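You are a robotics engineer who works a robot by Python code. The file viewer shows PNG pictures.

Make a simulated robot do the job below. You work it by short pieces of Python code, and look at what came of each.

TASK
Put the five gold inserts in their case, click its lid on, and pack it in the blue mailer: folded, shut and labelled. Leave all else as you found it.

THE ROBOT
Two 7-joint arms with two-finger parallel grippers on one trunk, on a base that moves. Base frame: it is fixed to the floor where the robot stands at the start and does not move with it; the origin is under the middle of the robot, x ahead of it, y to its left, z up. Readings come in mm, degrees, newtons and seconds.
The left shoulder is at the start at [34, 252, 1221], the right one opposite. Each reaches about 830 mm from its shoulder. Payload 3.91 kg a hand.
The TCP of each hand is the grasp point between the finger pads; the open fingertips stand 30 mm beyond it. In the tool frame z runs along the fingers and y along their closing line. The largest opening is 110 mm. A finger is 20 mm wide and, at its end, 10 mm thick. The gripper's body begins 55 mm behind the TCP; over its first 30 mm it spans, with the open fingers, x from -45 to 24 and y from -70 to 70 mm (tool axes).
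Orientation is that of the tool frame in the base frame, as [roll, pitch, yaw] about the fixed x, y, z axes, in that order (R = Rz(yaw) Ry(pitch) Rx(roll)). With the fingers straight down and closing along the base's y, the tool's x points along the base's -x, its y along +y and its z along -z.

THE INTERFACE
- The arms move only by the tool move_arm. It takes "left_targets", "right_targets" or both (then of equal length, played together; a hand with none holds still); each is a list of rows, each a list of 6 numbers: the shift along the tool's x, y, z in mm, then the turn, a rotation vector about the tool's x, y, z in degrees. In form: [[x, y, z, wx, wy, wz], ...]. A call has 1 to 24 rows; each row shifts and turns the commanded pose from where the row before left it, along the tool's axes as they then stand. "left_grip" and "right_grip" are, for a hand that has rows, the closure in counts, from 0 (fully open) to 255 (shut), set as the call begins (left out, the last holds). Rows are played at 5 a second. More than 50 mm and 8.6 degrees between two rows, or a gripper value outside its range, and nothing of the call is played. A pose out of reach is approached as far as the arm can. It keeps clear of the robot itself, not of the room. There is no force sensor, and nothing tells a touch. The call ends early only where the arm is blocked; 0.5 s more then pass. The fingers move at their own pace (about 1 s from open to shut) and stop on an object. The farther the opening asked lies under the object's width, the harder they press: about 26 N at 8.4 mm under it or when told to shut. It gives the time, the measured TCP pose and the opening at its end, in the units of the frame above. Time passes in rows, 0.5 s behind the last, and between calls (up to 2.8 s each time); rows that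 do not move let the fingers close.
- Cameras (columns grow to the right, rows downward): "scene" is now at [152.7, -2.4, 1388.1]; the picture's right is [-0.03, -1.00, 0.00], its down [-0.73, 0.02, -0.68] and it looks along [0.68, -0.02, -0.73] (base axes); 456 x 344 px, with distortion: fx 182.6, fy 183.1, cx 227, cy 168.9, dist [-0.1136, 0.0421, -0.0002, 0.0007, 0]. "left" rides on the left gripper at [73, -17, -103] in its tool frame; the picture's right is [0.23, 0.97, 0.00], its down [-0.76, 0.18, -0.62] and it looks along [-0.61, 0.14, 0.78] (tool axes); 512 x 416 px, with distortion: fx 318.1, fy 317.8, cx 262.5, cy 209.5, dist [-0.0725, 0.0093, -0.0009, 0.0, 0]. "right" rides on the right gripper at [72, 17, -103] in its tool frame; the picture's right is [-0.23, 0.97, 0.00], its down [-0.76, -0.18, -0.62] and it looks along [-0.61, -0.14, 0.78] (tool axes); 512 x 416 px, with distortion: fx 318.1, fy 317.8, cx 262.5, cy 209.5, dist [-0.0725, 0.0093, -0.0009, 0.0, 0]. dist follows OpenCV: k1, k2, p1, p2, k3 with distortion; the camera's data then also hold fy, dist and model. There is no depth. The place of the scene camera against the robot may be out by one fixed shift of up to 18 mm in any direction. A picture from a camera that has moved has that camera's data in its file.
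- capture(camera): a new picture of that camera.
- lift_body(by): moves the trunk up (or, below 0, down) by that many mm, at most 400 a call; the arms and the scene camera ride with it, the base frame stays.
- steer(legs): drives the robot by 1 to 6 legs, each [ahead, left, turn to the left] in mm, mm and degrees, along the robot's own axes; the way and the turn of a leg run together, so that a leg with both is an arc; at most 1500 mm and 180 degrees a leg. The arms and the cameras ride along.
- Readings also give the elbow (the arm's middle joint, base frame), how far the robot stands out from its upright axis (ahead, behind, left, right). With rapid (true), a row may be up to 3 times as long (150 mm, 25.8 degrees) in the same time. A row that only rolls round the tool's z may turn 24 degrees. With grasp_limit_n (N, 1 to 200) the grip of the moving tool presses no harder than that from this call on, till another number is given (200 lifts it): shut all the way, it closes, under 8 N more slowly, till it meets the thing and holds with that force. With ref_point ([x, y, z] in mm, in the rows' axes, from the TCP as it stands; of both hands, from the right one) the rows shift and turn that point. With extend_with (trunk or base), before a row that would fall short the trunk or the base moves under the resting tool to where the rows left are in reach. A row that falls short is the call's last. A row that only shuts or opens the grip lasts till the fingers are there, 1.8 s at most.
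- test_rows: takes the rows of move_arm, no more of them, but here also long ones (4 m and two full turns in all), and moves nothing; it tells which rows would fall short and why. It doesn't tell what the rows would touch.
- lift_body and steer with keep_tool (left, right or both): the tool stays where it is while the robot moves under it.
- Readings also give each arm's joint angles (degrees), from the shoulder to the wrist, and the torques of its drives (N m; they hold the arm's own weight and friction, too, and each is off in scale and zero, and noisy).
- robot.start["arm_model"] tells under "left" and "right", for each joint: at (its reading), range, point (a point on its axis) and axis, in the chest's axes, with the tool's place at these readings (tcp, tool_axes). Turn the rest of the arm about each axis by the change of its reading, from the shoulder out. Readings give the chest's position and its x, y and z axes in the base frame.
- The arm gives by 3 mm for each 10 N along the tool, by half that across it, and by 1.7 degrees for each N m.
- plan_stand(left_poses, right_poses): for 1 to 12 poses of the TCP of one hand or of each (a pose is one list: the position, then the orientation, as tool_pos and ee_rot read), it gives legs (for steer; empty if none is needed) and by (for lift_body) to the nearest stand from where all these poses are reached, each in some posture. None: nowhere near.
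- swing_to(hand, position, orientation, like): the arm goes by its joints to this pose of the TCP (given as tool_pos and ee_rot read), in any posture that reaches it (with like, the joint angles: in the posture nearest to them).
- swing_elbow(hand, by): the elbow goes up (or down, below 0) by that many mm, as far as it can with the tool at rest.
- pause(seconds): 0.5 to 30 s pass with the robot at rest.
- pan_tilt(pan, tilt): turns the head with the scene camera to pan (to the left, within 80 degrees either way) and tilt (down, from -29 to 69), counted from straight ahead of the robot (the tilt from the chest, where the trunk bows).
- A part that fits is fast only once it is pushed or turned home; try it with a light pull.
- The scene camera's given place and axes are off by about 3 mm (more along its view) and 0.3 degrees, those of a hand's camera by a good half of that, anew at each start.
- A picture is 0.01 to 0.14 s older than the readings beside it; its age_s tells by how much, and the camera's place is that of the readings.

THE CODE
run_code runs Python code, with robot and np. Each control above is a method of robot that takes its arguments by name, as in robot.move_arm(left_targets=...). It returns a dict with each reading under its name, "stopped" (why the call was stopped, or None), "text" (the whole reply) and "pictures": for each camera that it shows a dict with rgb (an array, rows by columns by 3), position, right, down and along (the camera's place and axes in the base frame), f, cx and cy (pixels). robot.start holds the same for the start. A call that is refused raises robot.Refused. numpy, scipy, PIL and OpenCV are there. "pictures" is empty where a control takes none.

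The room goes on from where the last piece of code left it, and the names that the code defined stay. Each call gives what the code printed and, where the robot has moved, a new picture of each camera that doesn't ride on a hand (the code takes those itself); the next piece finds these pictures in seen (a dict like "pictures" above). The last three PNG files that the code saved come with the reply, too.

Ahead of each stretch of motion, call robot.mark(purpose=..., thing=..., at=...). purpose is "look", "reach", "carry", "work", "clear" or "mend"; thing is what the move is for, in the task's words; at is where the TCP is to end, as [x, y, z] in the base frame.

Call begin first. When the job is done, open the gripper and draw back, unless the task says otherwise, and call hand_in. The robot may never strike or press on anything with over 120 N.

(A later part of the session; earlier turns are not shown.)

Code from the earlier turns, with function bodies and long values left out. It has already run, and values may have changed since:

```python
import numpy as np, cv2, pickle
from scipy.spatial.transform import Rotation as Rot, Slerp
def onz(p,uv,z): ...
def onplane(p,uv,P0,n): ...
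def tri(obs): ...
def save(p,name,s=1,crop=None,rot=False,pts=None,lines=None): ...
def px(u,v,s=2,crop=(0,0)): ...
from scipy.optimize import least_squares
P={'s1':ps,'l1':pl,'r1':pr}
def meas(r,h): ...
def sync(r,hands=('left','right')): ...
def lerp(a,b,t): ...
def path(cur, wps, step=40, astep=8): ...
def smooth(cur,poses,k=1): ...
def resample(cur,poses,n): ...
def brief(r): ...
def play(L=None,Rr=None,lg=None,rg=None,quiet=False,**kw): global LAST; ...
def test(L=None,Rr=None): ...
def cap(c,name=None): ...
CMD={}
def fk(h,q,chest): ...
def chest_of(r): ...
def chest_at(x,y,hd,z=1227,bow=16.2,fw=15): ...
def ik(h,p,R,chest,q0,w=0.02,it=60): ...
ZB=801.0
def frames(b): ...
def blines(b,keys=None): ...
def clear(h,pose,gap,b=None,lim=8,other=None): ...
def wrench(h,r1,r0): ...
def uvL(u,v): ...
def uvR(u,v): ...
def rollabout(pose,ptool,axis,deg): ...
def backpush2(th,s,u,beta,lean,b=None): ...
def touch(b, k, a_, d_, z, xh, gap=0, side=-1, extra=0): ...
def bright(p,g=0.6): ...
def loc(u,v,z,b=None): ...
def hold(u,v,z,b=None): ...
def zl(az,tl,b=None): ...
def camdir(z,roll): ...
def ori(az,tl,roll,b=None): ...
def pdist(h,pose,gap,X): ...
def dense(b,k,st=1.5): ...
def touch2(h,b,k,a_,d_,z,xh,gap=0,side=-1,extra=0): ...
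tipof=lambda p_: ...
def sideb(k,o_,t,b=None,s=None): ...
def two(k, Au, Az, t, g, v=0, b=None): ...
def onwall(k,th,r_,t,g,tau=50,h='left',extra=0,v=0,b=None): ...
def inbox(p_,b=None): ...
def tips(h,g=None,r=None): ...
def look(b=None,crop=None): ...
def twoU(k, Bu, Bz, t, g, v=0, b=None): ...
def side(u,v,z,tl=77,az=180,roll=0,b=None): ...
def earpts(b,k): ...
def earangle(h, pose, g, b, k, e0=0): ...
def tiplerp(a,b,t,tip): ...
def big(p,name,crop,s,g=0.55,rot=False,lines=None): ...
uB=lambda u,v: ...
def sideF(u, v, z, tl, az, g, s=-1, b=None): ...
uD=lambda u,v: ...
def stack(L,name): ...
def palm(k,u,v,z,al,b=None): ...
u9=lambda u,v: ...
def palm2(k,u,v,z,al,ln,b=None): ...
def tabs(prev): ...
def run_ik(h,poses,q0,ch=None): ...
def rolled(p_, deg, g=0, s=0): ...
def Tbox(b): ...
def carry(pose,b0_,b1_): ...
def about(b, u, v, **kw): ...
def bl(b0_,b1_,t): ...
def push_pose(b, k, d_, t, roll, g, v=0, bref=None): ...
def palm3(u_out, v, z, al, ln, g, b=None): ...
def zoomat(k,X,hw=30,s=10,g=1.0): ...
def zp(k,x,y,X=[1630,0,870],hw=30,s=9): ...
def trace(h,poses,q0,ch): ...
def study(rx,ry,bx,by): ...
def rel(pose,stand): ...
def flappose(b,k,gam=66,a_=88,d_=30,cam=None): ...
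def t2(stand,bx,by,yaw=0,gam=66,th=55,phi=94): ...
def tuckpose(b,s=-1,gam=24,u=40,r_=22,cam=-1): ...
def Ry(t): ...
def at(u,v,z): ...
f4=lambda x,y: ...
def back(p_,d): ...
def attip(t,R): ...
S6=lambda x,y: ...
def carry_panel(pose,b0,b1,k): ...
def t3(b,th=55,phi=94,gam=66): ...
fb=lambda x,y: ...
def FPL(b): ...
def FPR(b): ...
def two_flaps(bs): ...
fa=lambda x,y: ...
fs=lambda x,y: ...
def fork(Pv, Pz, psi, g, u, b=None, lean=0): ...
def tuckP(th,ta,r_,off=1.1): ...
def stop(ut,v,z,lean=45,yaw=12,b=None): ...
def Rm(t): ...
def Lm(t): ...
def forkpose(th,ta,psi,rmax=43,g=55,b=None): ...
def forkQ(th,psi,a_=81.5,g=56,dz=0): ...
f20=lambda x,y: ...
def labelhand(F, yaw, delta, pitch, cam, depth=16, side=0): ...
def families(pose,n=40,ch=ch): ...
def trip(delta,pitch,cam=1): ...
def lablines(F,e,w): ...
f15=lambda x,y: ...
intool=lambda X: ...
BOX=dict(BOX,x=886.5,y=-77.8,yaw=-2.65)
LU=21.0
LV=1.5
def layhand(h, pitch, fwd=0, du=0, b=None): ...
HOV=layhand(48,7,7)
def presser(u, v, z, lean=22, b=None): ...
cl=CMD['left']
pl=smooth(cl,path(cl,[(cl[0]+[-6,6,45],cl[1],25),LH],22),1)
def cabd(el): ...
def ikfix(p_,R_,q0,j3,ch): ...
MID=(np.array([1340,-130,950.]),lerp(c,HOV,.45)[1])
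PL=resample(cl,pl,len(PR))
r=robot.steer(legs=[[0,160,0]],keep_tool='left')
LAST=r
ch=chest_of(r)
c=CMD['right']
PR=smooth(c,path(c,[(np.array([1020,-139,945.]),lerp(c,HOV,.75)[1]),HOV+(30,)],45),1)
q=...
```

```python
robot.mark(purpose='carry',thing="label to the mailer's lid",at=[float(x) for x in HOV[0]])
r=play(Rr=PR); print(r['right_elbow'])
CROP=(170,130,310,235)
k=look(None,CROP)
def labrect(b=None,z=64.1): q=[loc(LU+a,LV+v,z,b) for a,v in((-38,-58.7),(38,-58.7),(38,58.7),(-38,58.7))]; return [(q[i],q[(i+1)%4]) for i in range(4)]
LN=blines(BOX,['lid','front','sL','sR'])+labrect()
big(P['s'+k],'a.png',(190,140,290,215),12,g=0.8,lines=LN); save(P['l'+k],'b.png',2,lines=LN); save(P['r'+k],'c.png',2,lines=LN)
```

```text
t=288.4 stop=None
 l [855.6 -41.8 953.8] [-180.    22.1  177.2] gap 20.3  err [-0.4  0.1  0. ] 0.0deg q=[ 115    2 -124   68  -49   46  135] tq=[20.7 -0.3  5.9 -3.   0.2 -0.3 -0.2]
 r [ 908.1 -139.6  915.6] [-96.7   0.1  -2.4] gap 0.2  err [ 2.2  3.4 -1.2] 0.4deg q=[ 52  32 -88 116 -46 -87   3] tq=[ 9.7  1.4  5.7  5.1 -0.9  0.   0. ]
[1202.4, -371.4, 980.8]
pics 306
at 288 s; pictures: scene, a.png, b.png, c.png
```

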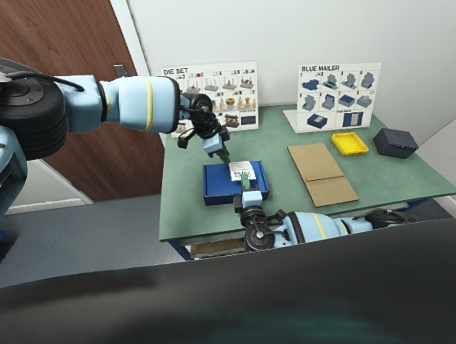

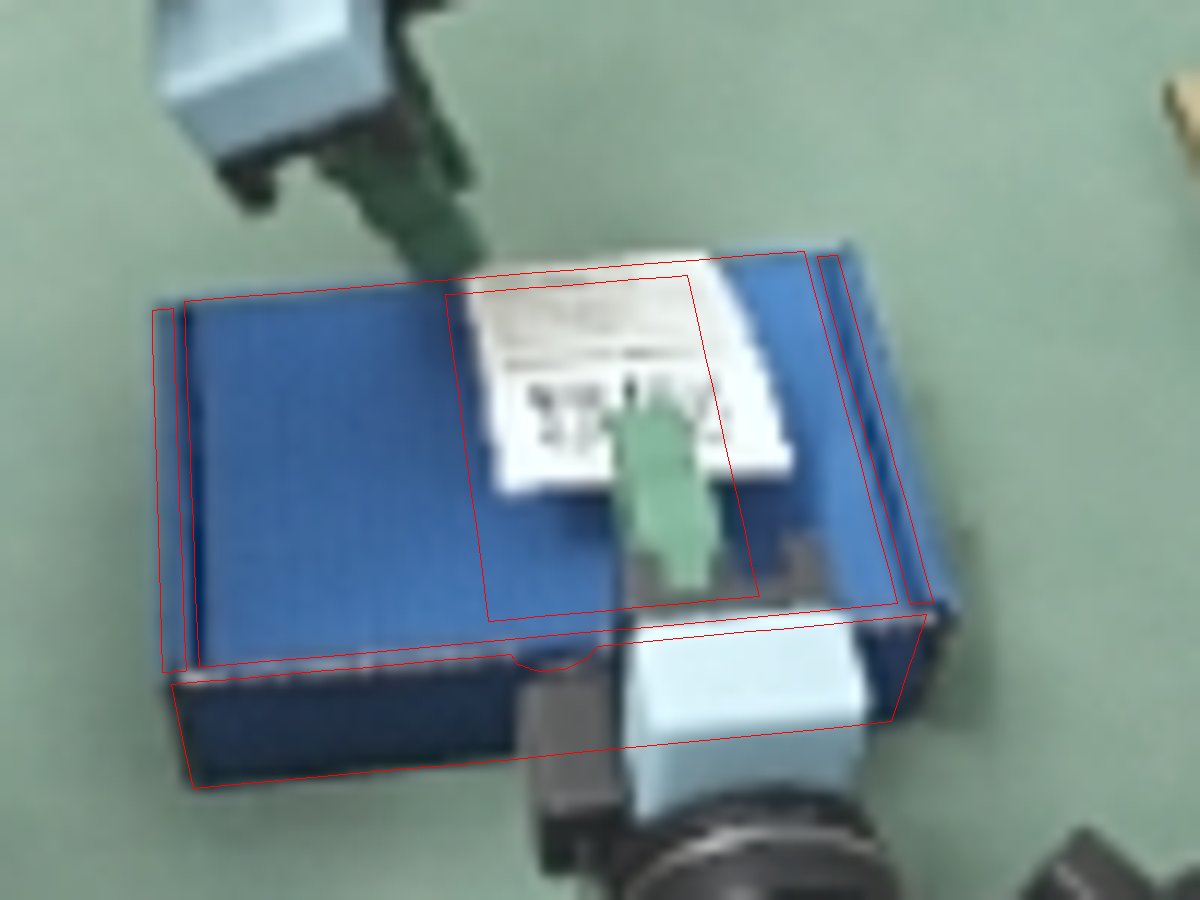

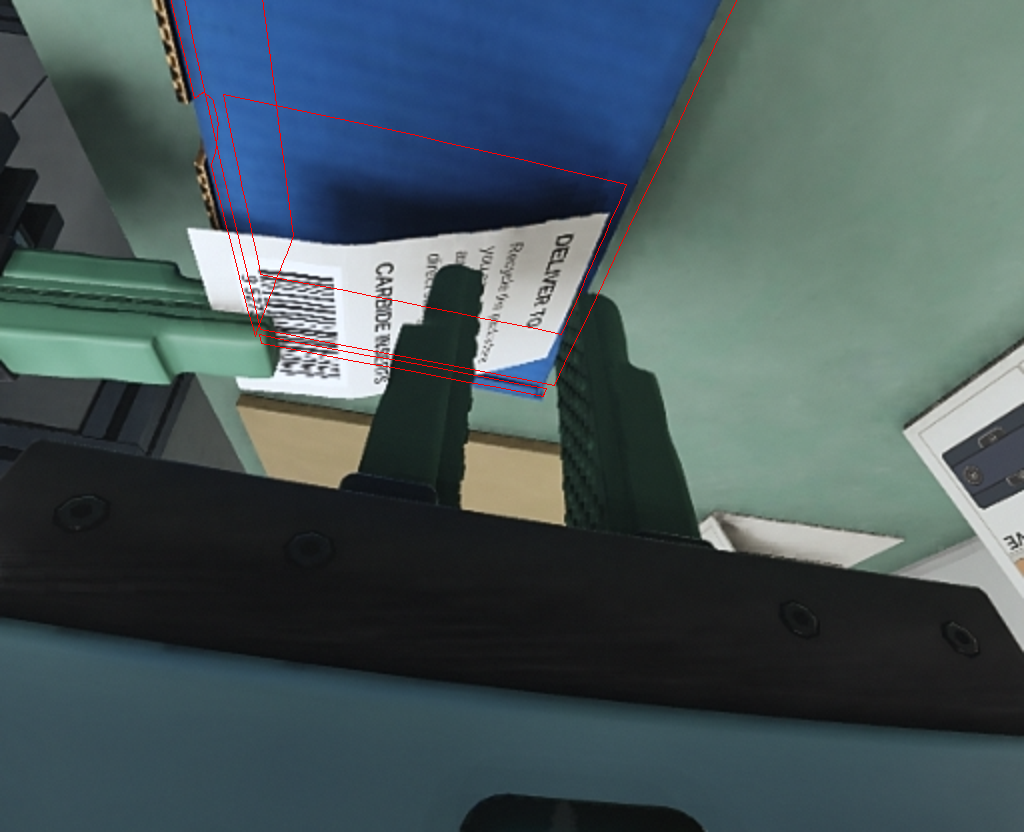

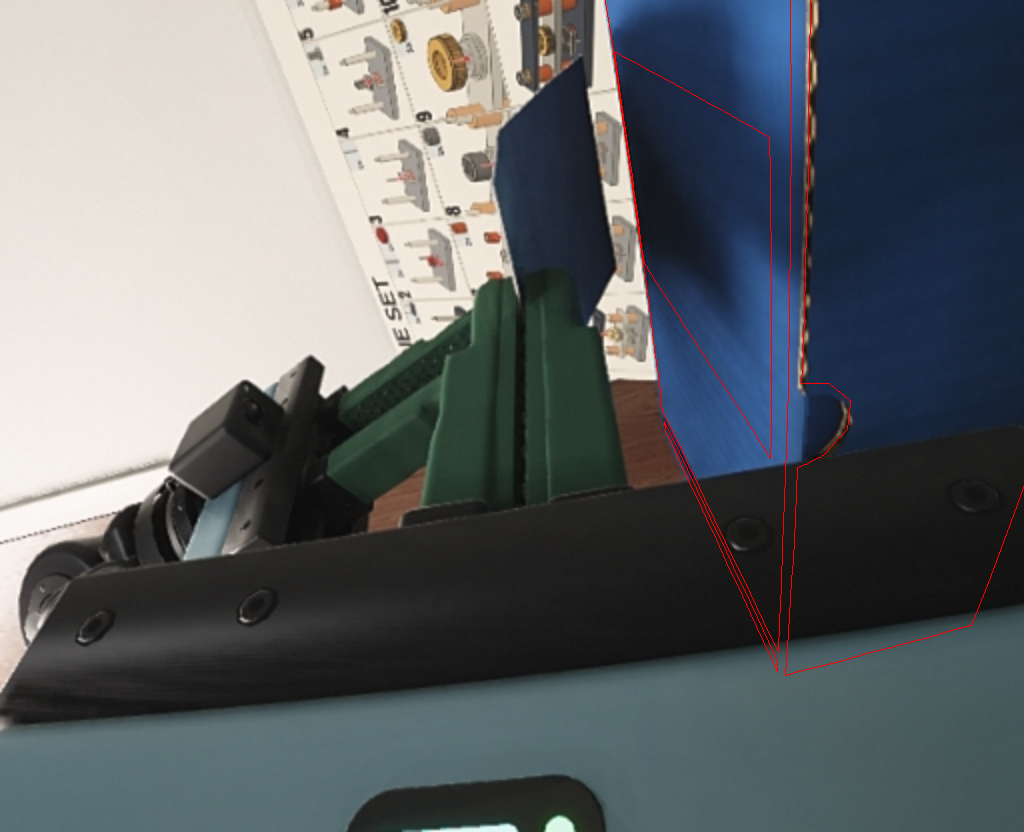

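```python
pl,pr,ps=P['l306'],P['r306'],P['s306']; m=meas(LAST,'right'); f12=lambda x,y:px(x,y,12,(190,140))
far={}
for nm,ql,qr,qs in(('farL',(609,213),(616,268),(462,272)),('farR',(548,358),(581,58),(706,252))):
    X,e=tri([(pl,uvL(*ql)),(pr,uvL(*qr))]); far[nm]=X; print(nm,inbox(X),np.round(e,1),'tool',(X-m[0])@m[1],'L only',inbox(onz(pl,uvL(*ql),X[2])),'scene',inbox(onz(ps,f12(*qs),X[2])))
zf=(m[0]+m[1][:,2]*14.3)[2]; print('front z',zf-ZB,'tool model',inbox(m[0]+m[1]@[-39.5,0,14.3]),inbox(m[0]+m[1]@[36.7,0,14.3]))
for nm,ql,qs in(('frontL',(188,228),(497,495)),('frontR',(240,389),(795,470))): print(nm,'L',inbox(onz(pl,uvL(*ql),zf)),'scene',inbox(onz(ps,f12(*qs),zf)))
print('L: notch',inbox(onz(pl,uvL(183,101),ZB+62)),'hinge',inbox(onz(pl,uvL(722,0),ZB+63.5)),inbox(onz(pl,uvL(600,270),ZB+63.5)),'corner',inbox(onz(pl,uvL(543,398),ZB+64)),'lid front',inbox(onz(pl,uvL(173,2),ZB+64)),inbox(onz(pl,uvL(222,228),ZB+64)))
print('R: notch',inbox(onplane(pr,uvL(804,388),loc(0,-66,0),frames(BOX)['base'][2])),inbox(onplane(pr,uvL(812,5),loc(0,-66,0),frames(BOX)['base'][2])))
print('scene corners',[inbox(onz(ps,f12(*q),ZB+64)).round(1) for q in((152,300),(852,243),(958,605),(160,675))])
```

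```text
farL [-14.1  55.9  75.4] [0.6 0.6] tool [-38.   25.3 120.6] L only [-14.8  55.6  75.4] scene [-12.   59.4  75.4]
farR [60.4 55.7 75.8] [0.1 0.1] tool [ 36.6  25.  120. ] L only [60.6 55.7 75.8] scene [63.5 59.3 75.8]
front z 112.93161100058455 tool model [-15.1 -46.7 113. ] [ 61.1 -46.4 112.9]
frontL L [-14.9 -49.8 112.9] scene [-14.6 -48.6 112.9]
frontR L [ 61.1 -50.3 112.9] scene [ 64.7 -49.  112.9]
L: notch [-10.3 -70.8  62. ] hinge [-72.8  63.6  63.5] [20.5 63.8 63.5] corner [108.3  64.2  64. ] lid front [-40.9 -65.6  64. ] [ 37.7 -67.7  64. ]
R: notch [  9.8 -66.   61. ] [ 79.4 -66.   61.2]
scene corners [array([-107.4,   67.8,   64. ]), array([113.1,  68.1,  64. ]), array([114.1, -66. ,  64. ]), array([-108.1,  -64.9,   64. ])]
at 288 s; pictures: none, as the robot has not moved
```

```python
c=CMD['right']; d=lambda u,v,z:loc(u,v,z)-loc(0,0,0)
steps=[(-1.5,0.2,-5),(-1.5,0,-10),(-1.5,-3.4,-16),(-1.5,-5.8,-22),(-1.5,-7.1,-27.5),(-1.5,-7.8,-31.5)]
PR=[(c[0]+d(*s),c[1]) for s in steps]
cl=CMD['left']; A1=presser(21,37,76)
PL=resample(cl,smooth(cl,path(cl,[presser(5,36,112),A1],15),1),6)
for a_,b_ in zip(PL,PR): print(inbox(tipof(a_)).round(),inbox(tipof(b_)).round(1),clear('right',b_,1,BOX,8,other=('left',a_,14)))
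robot.mark(purpose='carry',thing="label (lay it on the mailer's lid)",at=[float(x) for x in PR[-1][0]])
r=play(L=PL,Rr=PR,lg=14); print(tips('left'),tips('right'))
k=look(None,CROP)
big(P['s'+k],'a.png',(190,140,290,215),12,g=0.8,lines=LN); save(P['l'+k],'b.png',2); save(P['r'+k],'c.png',2)
```

```text
[ -9.  35. 122.] [ 20.9 -34.3 107.1] []
[  3.  36. 119.] [ 20.9 -34.5 102.1] []
[ 13.  36. 114.] [ 20.9 -37.9  96.1] []
[ 20.  36. 104.] [ 20.9 -40.3  90.1] []
[25. 37. 92.] [ 20.9 -41.6  84.6] []
[30. 37. 80.] [ 20.9 -42.3  80.6] ['front:fing+ 6', 'lid:fing+ 4', 'tuck:fing+ 4']
t=290.1 stop=None
 l [906.2 -41.5 909.9] [-180.    22.1  177.2] gap 14.3  err [-1.   0.2  1.3] 0.2deg q=[ 107   -7 -124   54  -49   47  133] tq=[20.7 -0.7  4.5 -1.8  0.  -0.2  0. ]
 r [ 905.2 -151.   884.7] [-96.7   0.2  -2.4] gap 0.2  err [ 1.2 -0.2 -0.6] 0.4deg q=[ 49  30 -89 112 -50 -86   6] tq=[ 9.   0.7  5.5  4.7 -0.9 -0.   0. ]
[array([29.3, 30. , 81.1]), array([29.3, 44.3, 81.1])] [array([ 21.9, -42.5,  80.3]), array([ 21.9, -42.5,  80.1])]
pics 309
at 290 s; pictures: scene, a.png, b.png, c.png
```

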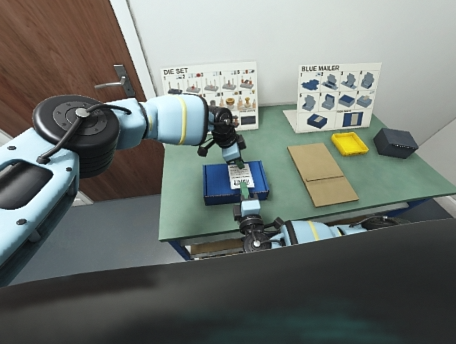

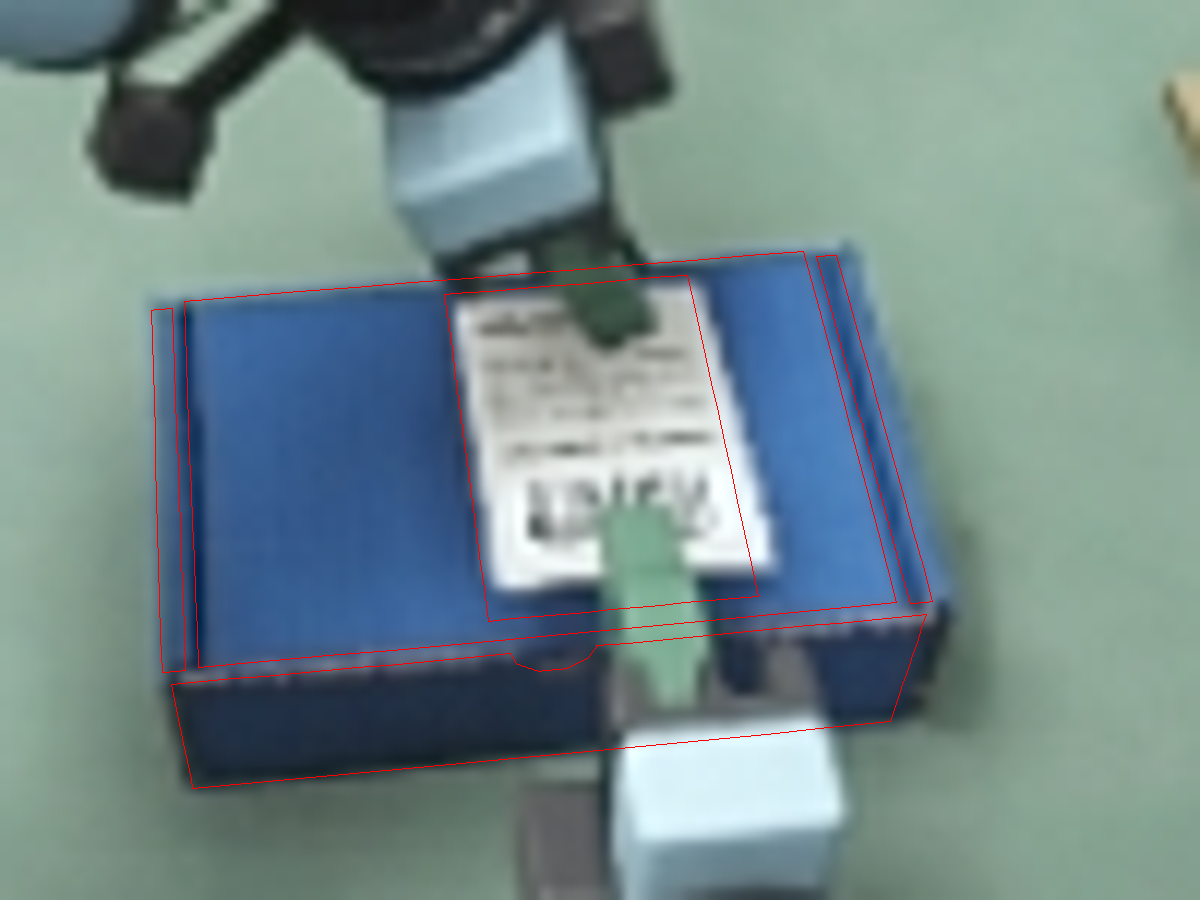

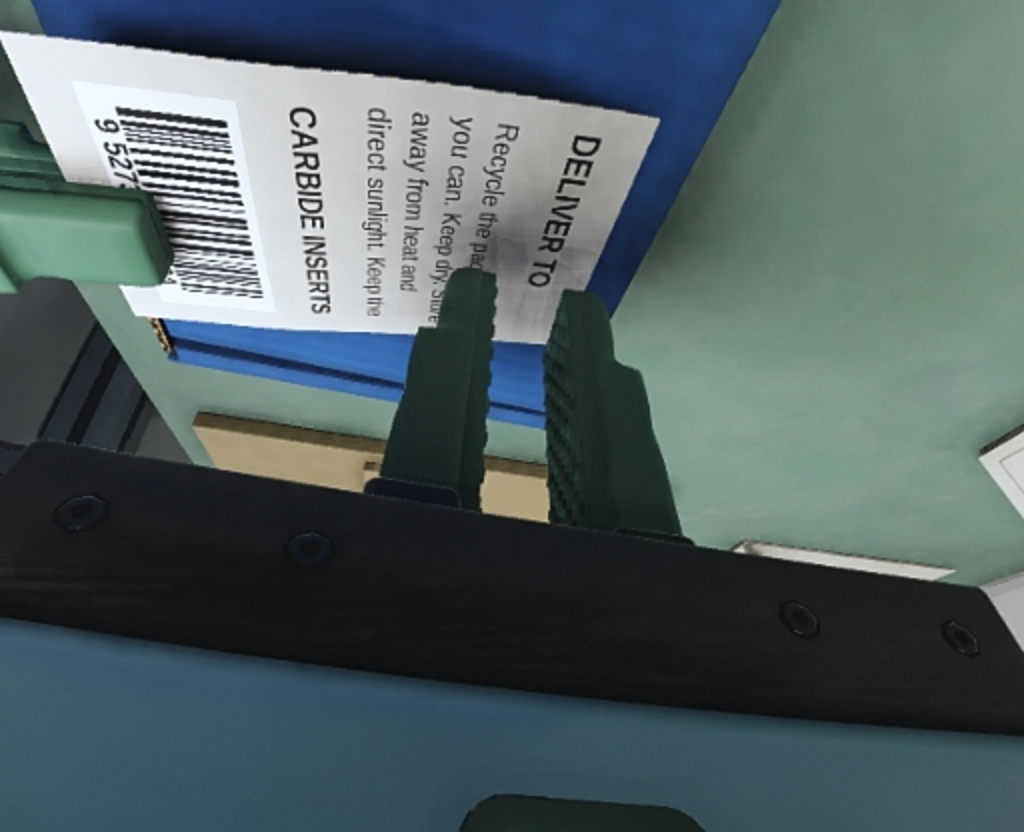

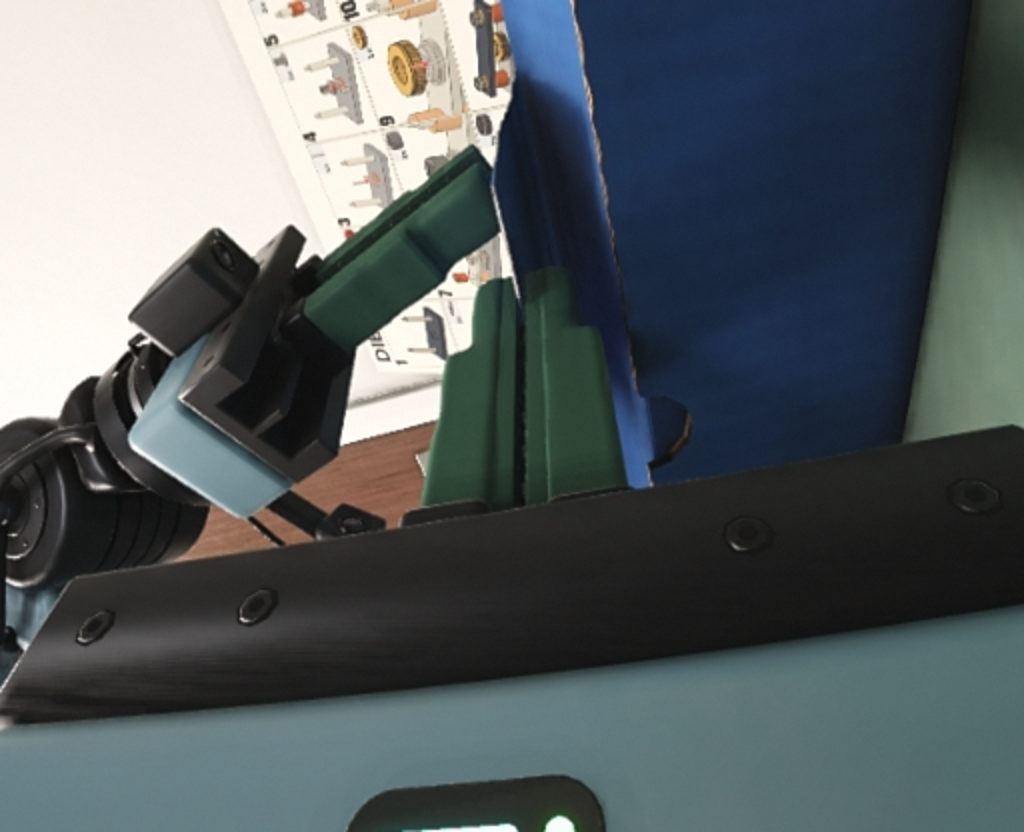

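```python
pl=P['l309']; m=meas(LAST,'right'); zf=(m[0]+m[1][:,2]*14.3)[2]
print('farL',inbox(onz(pl,uvL(659,118),ZB+64.6)),'far edge',inbox(onz(pl,uvL(588,285),ZB+64.6)),'hinge',inbox(onz(pl,uvL(780,0),ZB+63.5)),inbox(onz(pl,uvL(612,313),ZB+63.5)))
print('frontL',inbox(onz(pl,uvL(0,31),zf)),'frontR',inbox(onz(pl,uvL(135,315),zf)),'lid front',inbox(onz(pl,uvL(35,8),ZB+64)),inbox(onz(pl,uvL(168,330),ZB+64)),'right edge',inbox(onz(pl,uvL(300,385),ZB+64.5)))
```

```text
farL [-18.2  52.7  64.6] far edge [31.6 53.3 64.6] hinge [-43.9  63.9  63.5] [41.6 63.1 63.5]
frontL [-18.3 -60.6  82. ] frontR [ 58.6 -61.2  82. ] lid front [-11.4 -66.6  64. ] [ 91.6 -68.   64. ] right edge [110.4 -27.4  64.5]
at 290 s; pictures: none, as the robot has not moved
```

```python
c=CMD['right']; R2_=(c[0]+d(1.2,3.2,0),c[1])
PR=[R2_]*6; PL=[presser(21.5,37.5,z) for z in(73,69,65.5,62.5,60.5,60)]
robot.mark(purpose='work',thing="label (press it onto the mailer's lid)",at=[float(x) for x in PL[-1][0]])
r0=LAST; r=play(L=PL,Rr=PR); print(tips('left'),tips('right'),wrench('left',r,r0))
k=look(None,CROP)
big(P['s'+k],'a.png',(190,140,290,215),12,g=0.8,lines=LN); save(P['l'+k],'b.png',2); save(P['r'+k],'c.png',2)
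```

```text
t=291.7 stop=None
 l [906.8 -42.6 897.7] [179.9  22.  177.3] gap 13.3  err [-0.9 -1.4  5.1] 0.1deg q=[ 106   -8 -125   53  -49   46  132] tq=[15.8 -2.1  2.3 -2.7 -0.2 -0.6 -0. ]
 r [ 905.5 -148.4  884.4] [-97.    0.1  -2.5] gap 0.2  err [ 0.1 -0.8 -0.9] 0.2deg q=[ 49  30 -89 112 -50 -86   6] tq=[ 9.3 -0.1  5.1  5.8 -1.  -0.1 -0.1]
[array([29.9, 29.5, 68.9]), array([29.9, 42.8, 68.9])] [array([ 22.2, -39.9,  79.8]), array([ 22.2, -39.9,  79.6])] [-4.1 -3.3 10.6]
pics 312
at 292 s; pictures: scene, a.png, b.png, c.png
```

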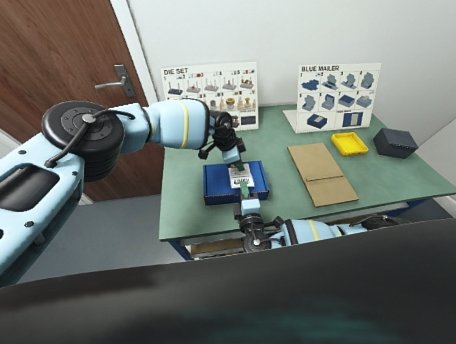

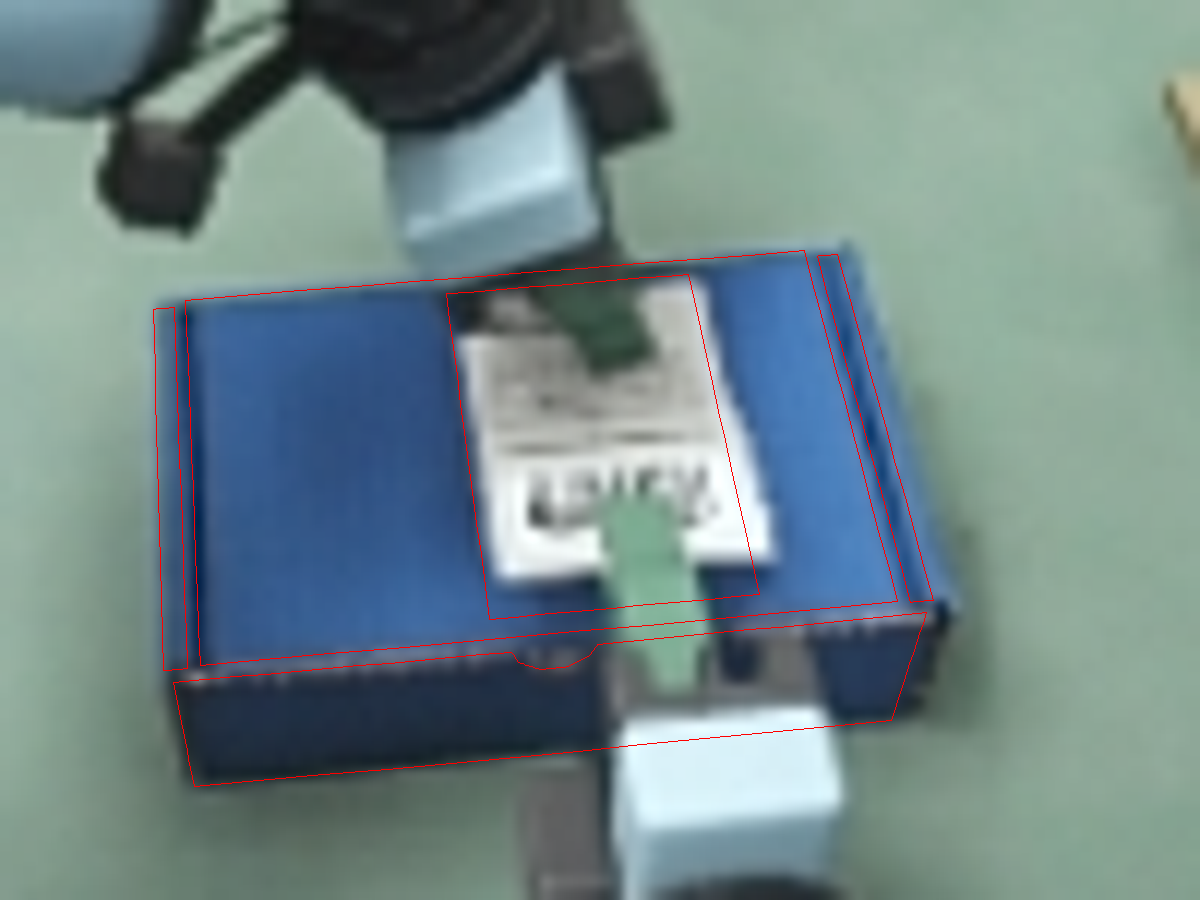

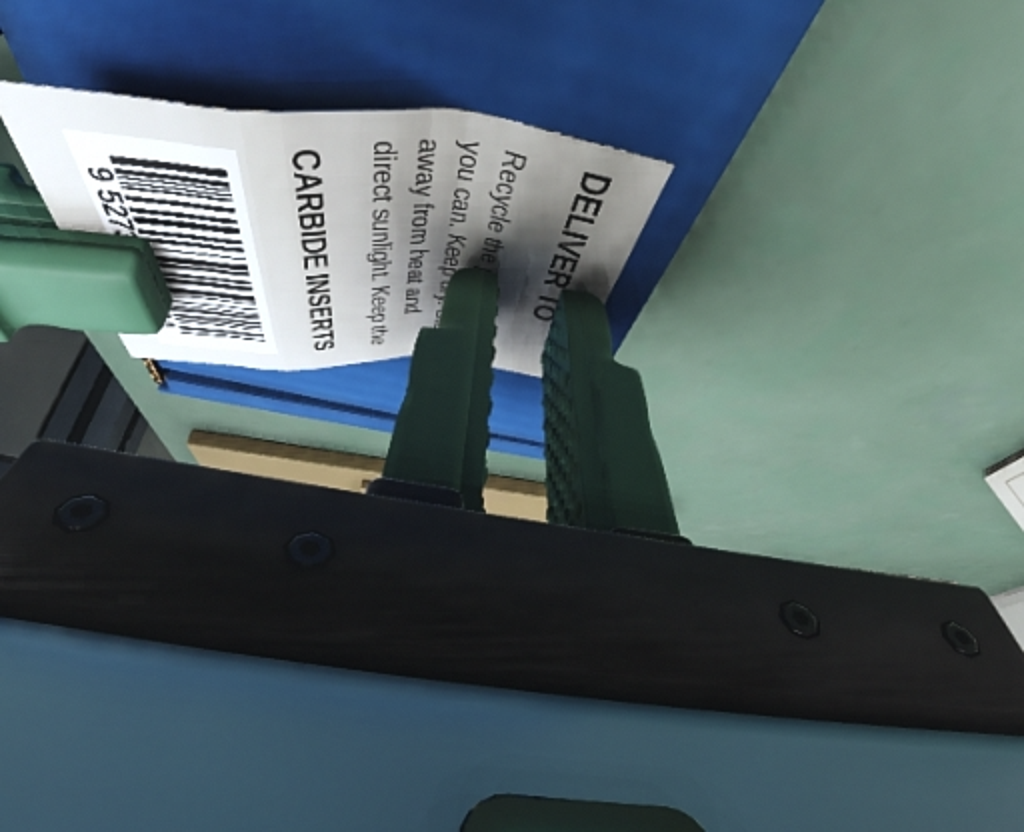

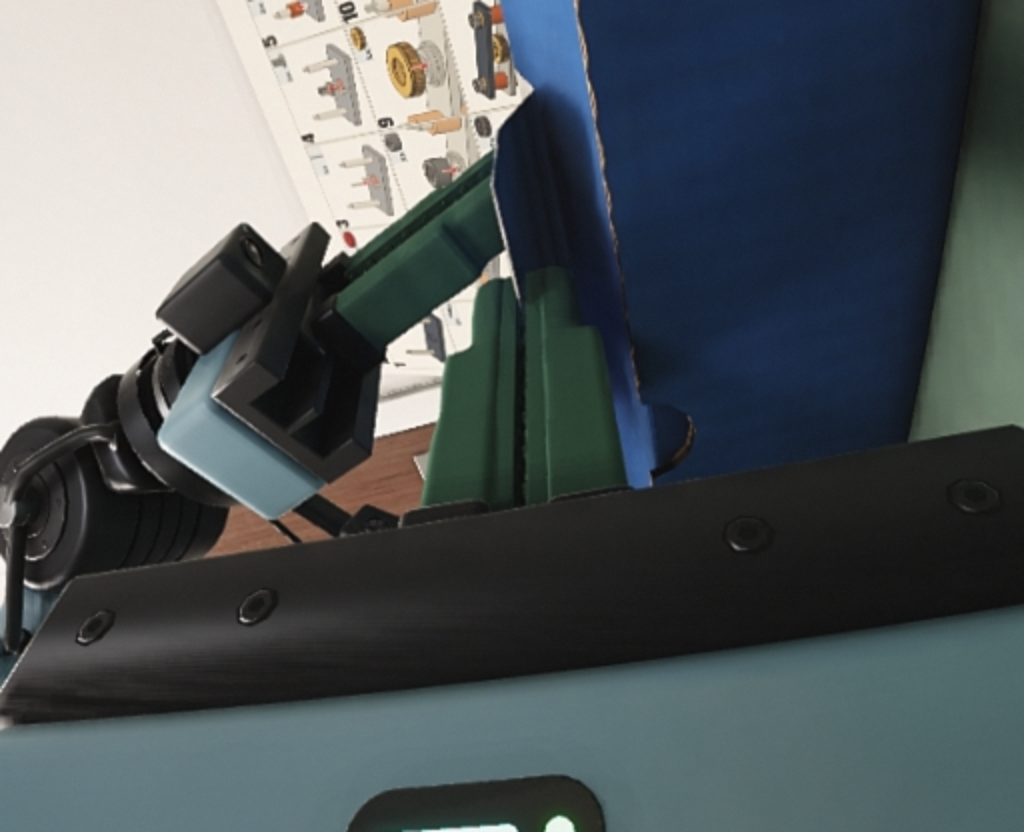

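```python
c=CMD['right']
PR=[(c[0]+d(0,v,z),c[1]) for v,z in((0,2.5),(-5,3.5),(-14,4.5),(-28,6.5),(-48,10))]
robot.mark(purpose='clear',thing='label (let its near end go)',at=[float(x) for x in PR[-1][0]])
r=play(Rr=PR,rg=6)
k=look(None,CROP)
big(P['s'+k],'a.png',(190,140,290,215),12,g=0.8,lines=LN); save(P['l'+k],'b.png',2); save(P['r'+k],'c.png',2)
```

```text
t=293.3 stop=None
 l [906.9 -42.4 897.7] [179.9  22.  177.3] gap 13.8  err [-0.8 -1.2  5.1] 0.1deg q=[ 106   -8 -125   53  -49   46  132] tq=[16.2 -2.1  3.  -2.3 -0.3 -0.5 -0.1]
 r [ 904.6 -193.5  897.3] [-97.    0.   -2.5] gap 6.5  err [1.4 2.1 2. ] 0.1deg q=[ 47  32 -92 119 -53 -92   3] tq=[ 8.3  0.5  4.9  5.1 -1.   0.  -0. ]
pics 315
at 293 s; pictures: scene, a.png, b.png, c.png
```

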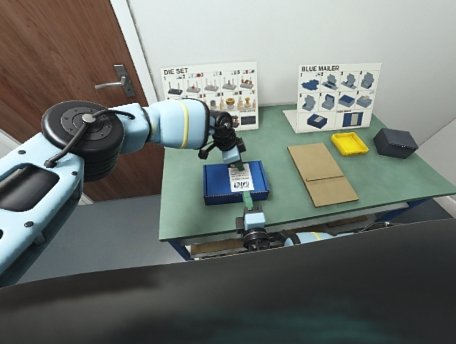

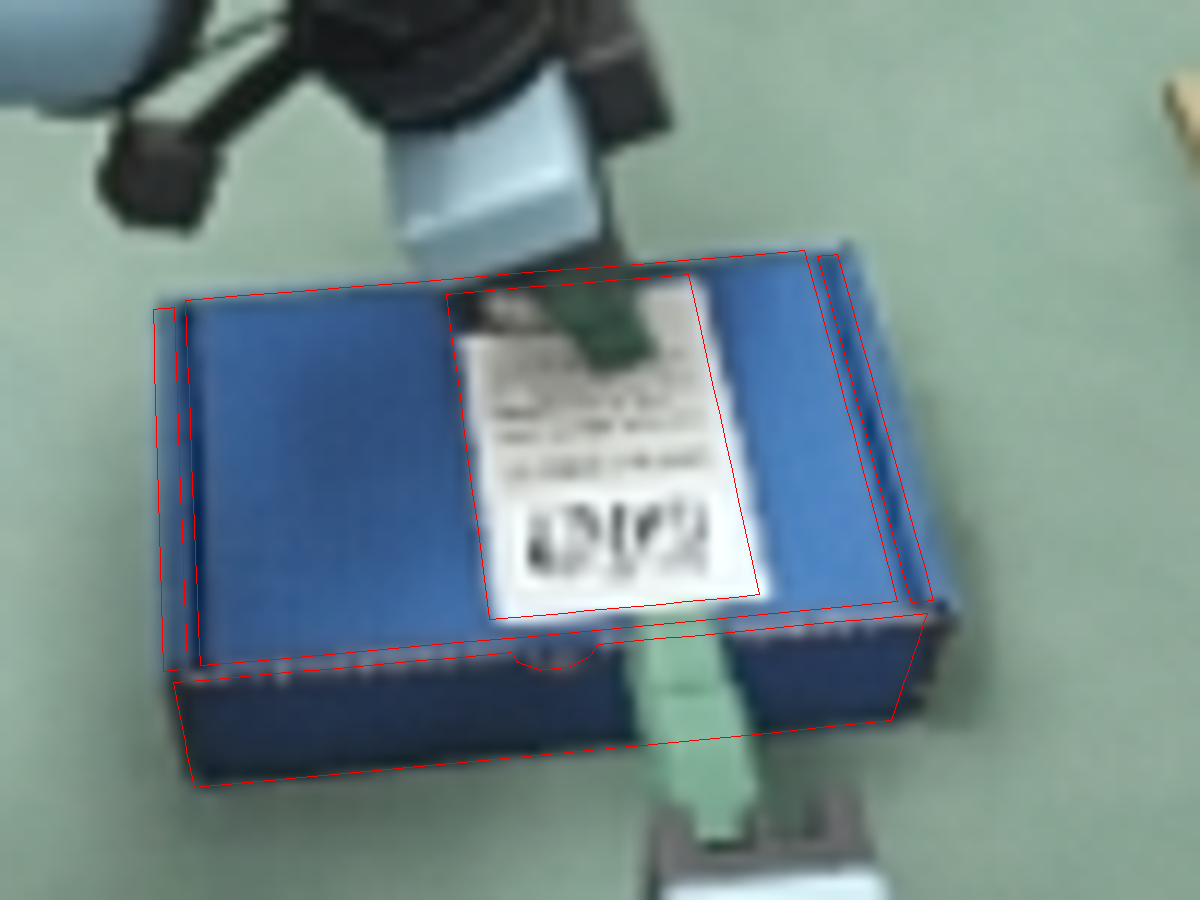

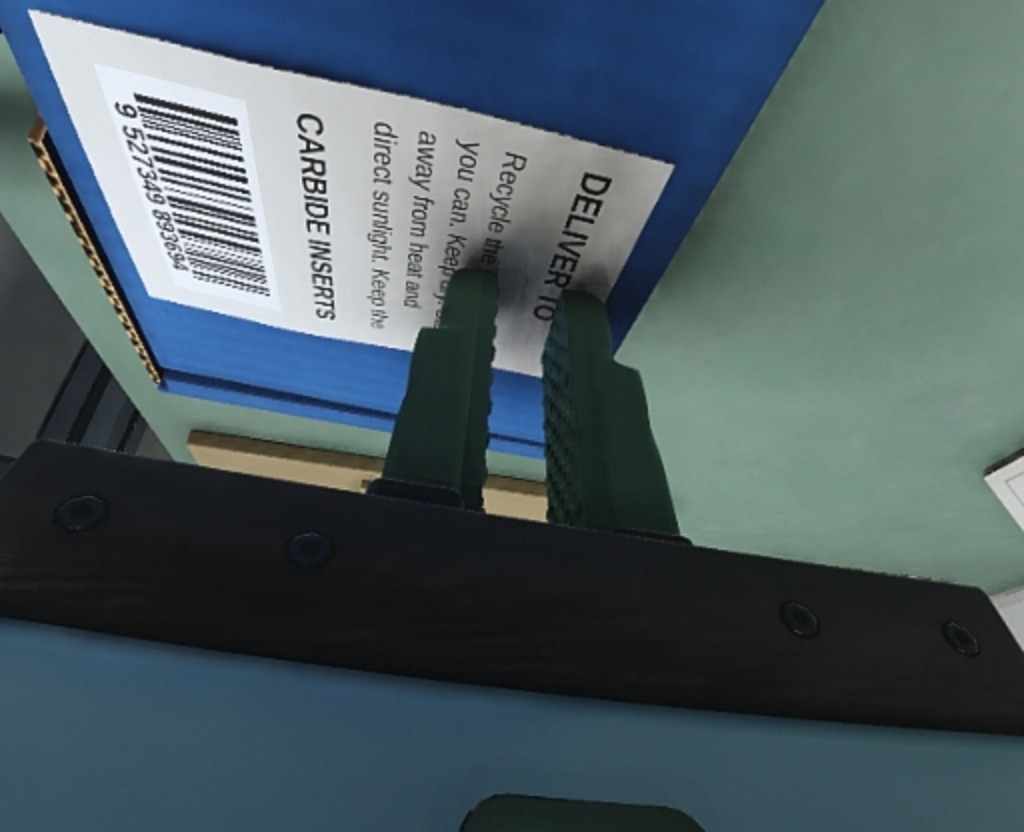

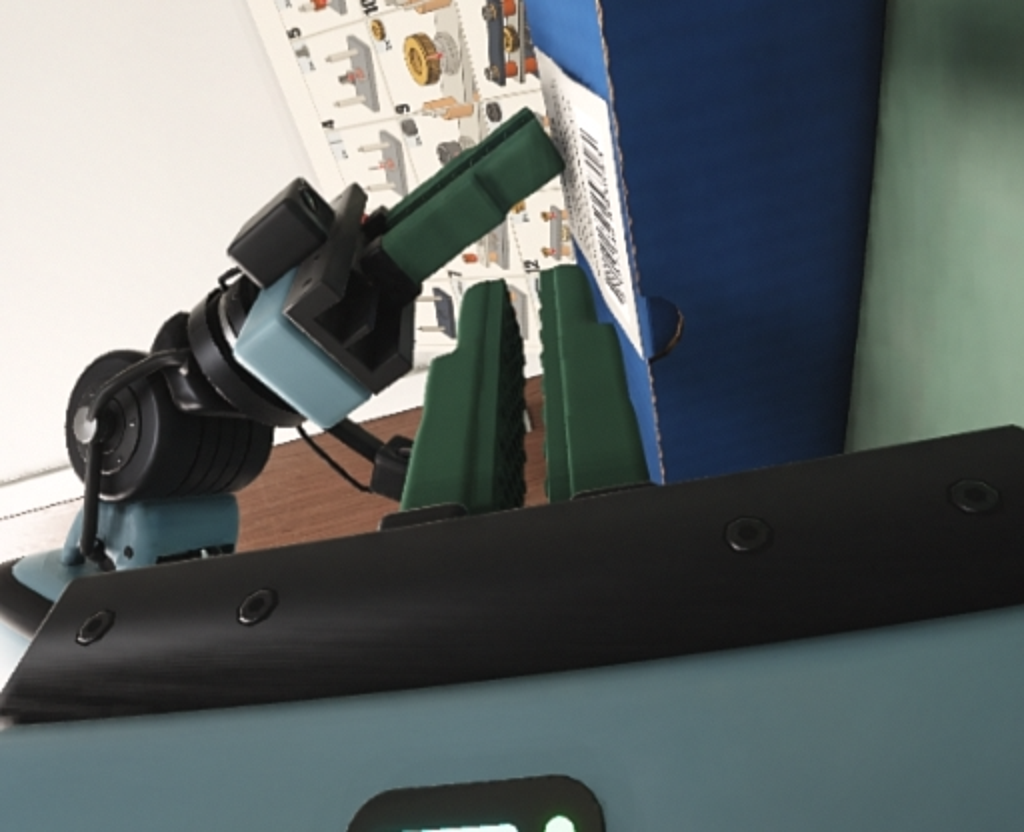

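```python
seq=[(37.5,67),(30,74),(10,74),(-1,70),(-1,64),(-1,60.5),(-1,59.2),(-1,59.2),(-1,59.2)]
PL=[presser(21.5,v,z) for v,z in seq]
robot.mark(purpose='work',thing="label (press its middle onto the lid)",at=[float(x) for x in PL[-1][0]])
test(L=PL+[presser(21.5,-40,58)])
r=play(L=PL); print(tips('left'),wrench('left',r,r0))
pm=cap('left','lmid'); pmr=cap('right','rmid')
seq=[(-1,66),(-9,73),(-29,73),(-40,69),(-40,63),(-40,59.5),(-40,58),(-40,58)]
PL=[presser(21.5,v,z) for v,z in seq]
robot.mark(purpose='work',thing="label (press its near end onto the lid)",at=[float(x) for x in PL[-1][0]])
r=play(L=PL); print(tips('left'),wrench('left',r,r0))
k=look(None,CROP)
save(pm,'a.png',2); save(P['l'+k],'b.png',2); save(P['r'+k],'c.png',2)
```

```text
every row is in reach
t=295.1 stop=None
 l [905.4 -79.4 895.8] [179.7  22.2 177. ] gap 14.0  err [-0.6  0.3  4. ] 0.4deg q=[ 110   -5 -128   67  -52   38  141] tq=[16.4 -0.5  3.1 -1.3 -0.1  0.1 -0.1]
 r [ 904.8 -193.   897. ] [-97.1   0.   -2.5] gap 6.5  err [1.6 2.6 1.7] 0.2deg q=[ 47  32 -92 119 -53 -92   4] tq=[ 8.   0.5  4.9  5.4 -1.  -0.1 -0.1]
[array([30.3, -7.6, 67. ]), array([30.3,  6.4, 67.1])] [-1.1 -0.2  7.4]
t=296.8 stop=None
 l [ 902.5 -118.5  893.1] [179.8  22.2 177.3] gap 14.1  err [-1.7  0.2  2.5] 0.3deg q=[ 115   -5 -132   78  -54   31  149] tq=[15.6 -0.9  3.1 -0.6 -0.1  0.1 -0.2]
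 r [ 903.7 -193.6  896. ] [-97.    0.   -2.5] gap 6.5  err [0.5 2.  0.7] 0.1deg q=[ 47  32 -92 119 -53 -92   4] tq=[ 7.6  0.6  4.8  5.  -1.  -0.  -0. ]
[array([ 29.2, -46.9,  64.3]), array([ 29.2, -32.8,  64.3])] [-2.3  0.   9.8]
pics 320
at 297 s; pictures: scene, a.png, b.png, c.png
```

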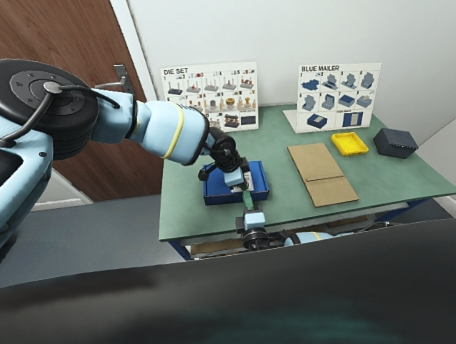

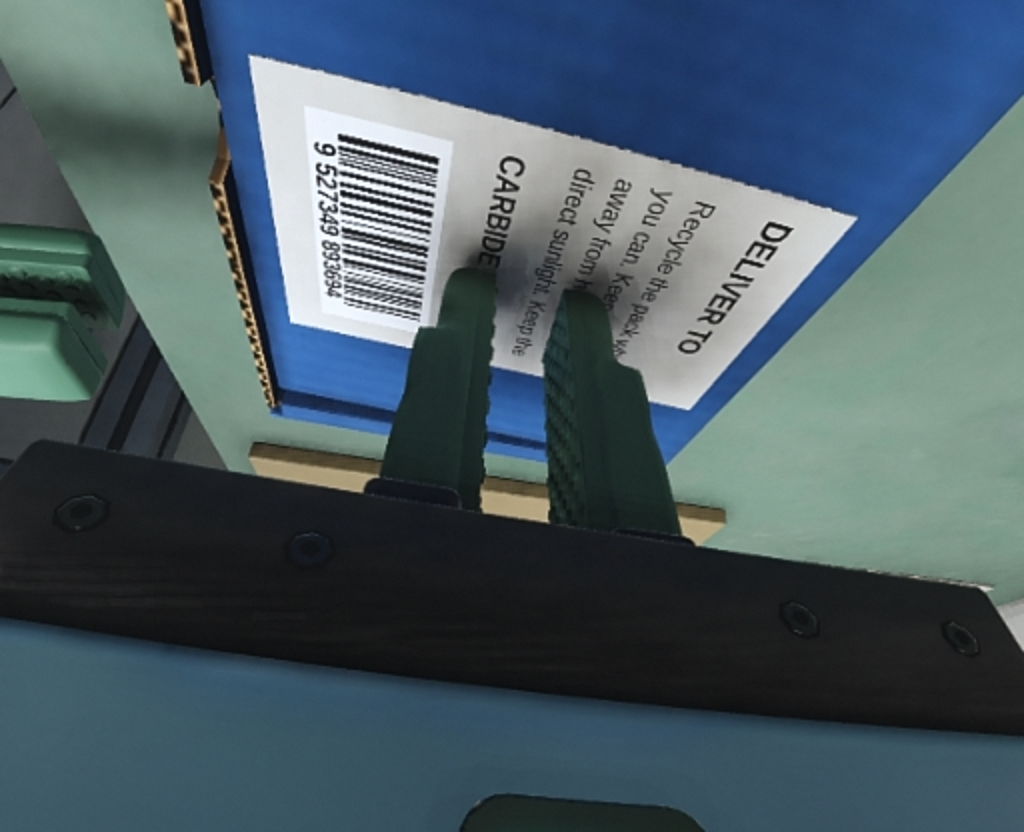

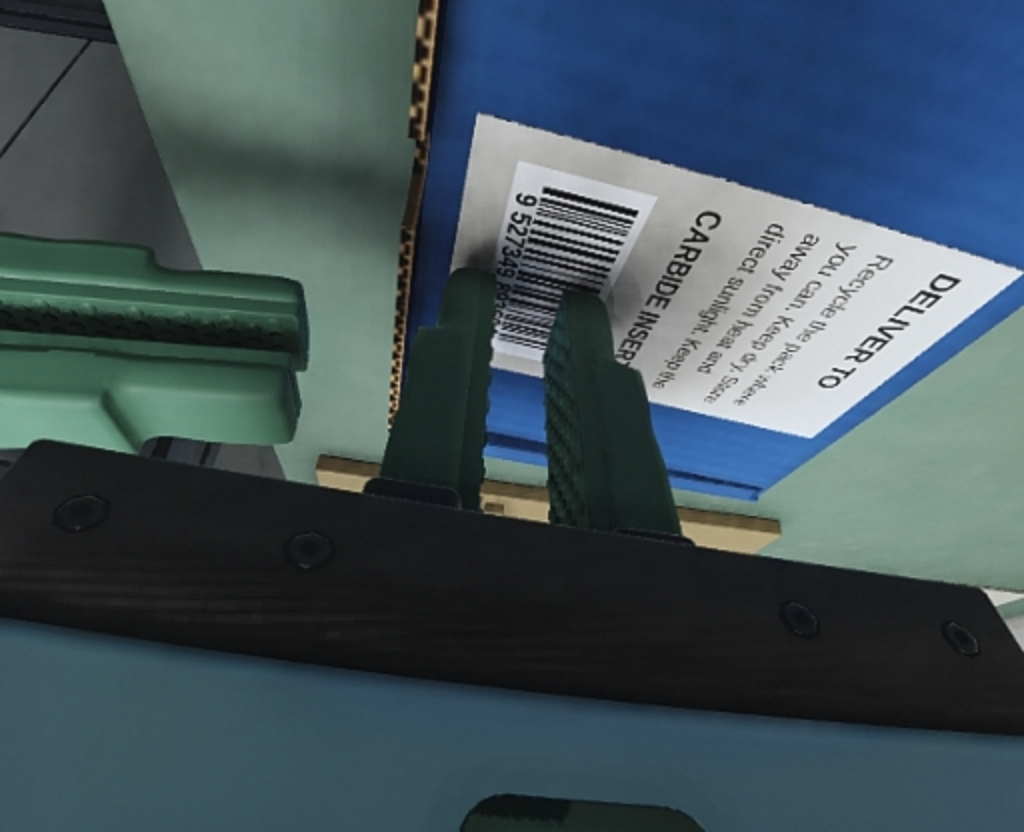

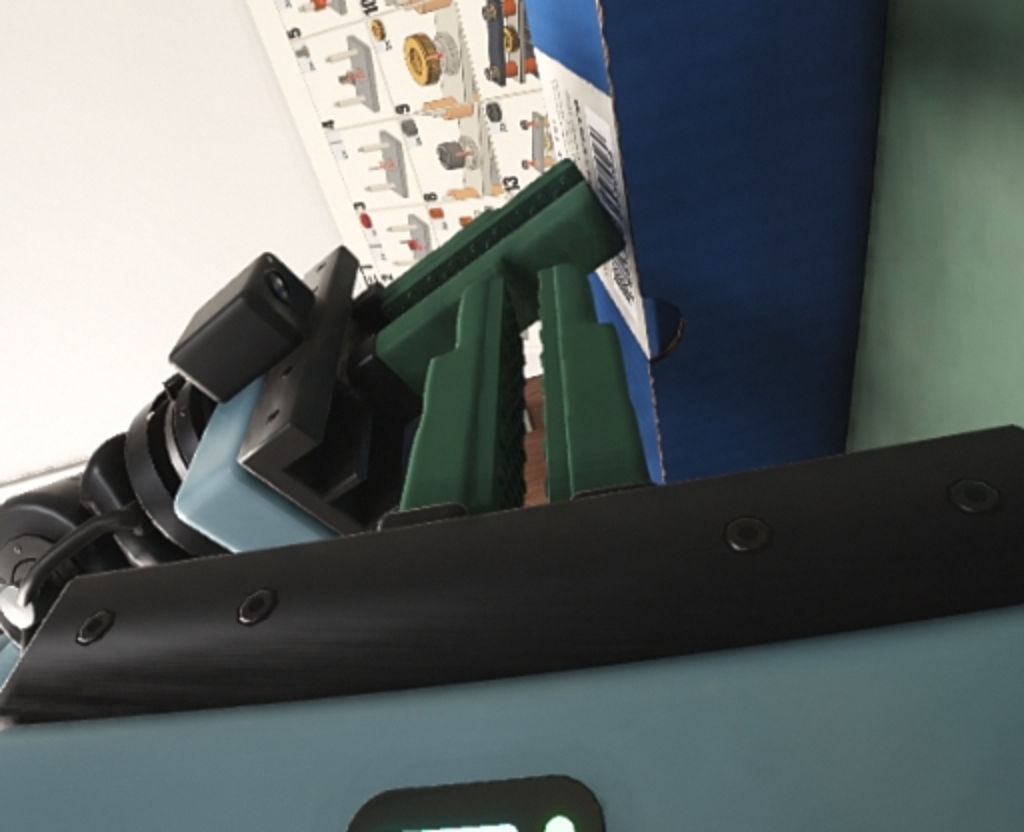

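```python
PL=[presser(21.5,-40,66),presser(18,-36,82),presser(8,-26,108),presser(-4,-14,135)]
robot.mark(purpose='clear',thing='labelled blue mailer',at=[float(x) for x in PL[-1][0]])
r=play(L=PL)
k=look(None,CROP)
big(P['s'+k],'a.png',(190,140,290,215),12,g=0.8); save(P['l'+k],'b.png',2); big(P['r'+k],'c.png',(240,0,370,250),5,g=0.8)
```

```text
t=298.1 stop=None
 l [876.8 -92.5 969.5] [-179.8   22.1  177.3] gap 14.1  err [-3.1 -1.   1.9] 0.2deg q=[ 122    1 -127   81  -50   39  145] tq=[18.8 -0.3  5.8 -3.9  0.1 -0.1 -0.1]
 r [ 903.8 -193.2  895.7] [-97.1   0.   -2.5] gap 6.5  err [0.6 2.4 0.4] 0.2deg q=[ 47  32 -92 119 -53 -92   4] tq=[ 8.   0.9  4.9  5.5 -1.  -0.1 -0.1]
pics 323
at 298 s; pictures: scene, a.png, b.png, c.png
```

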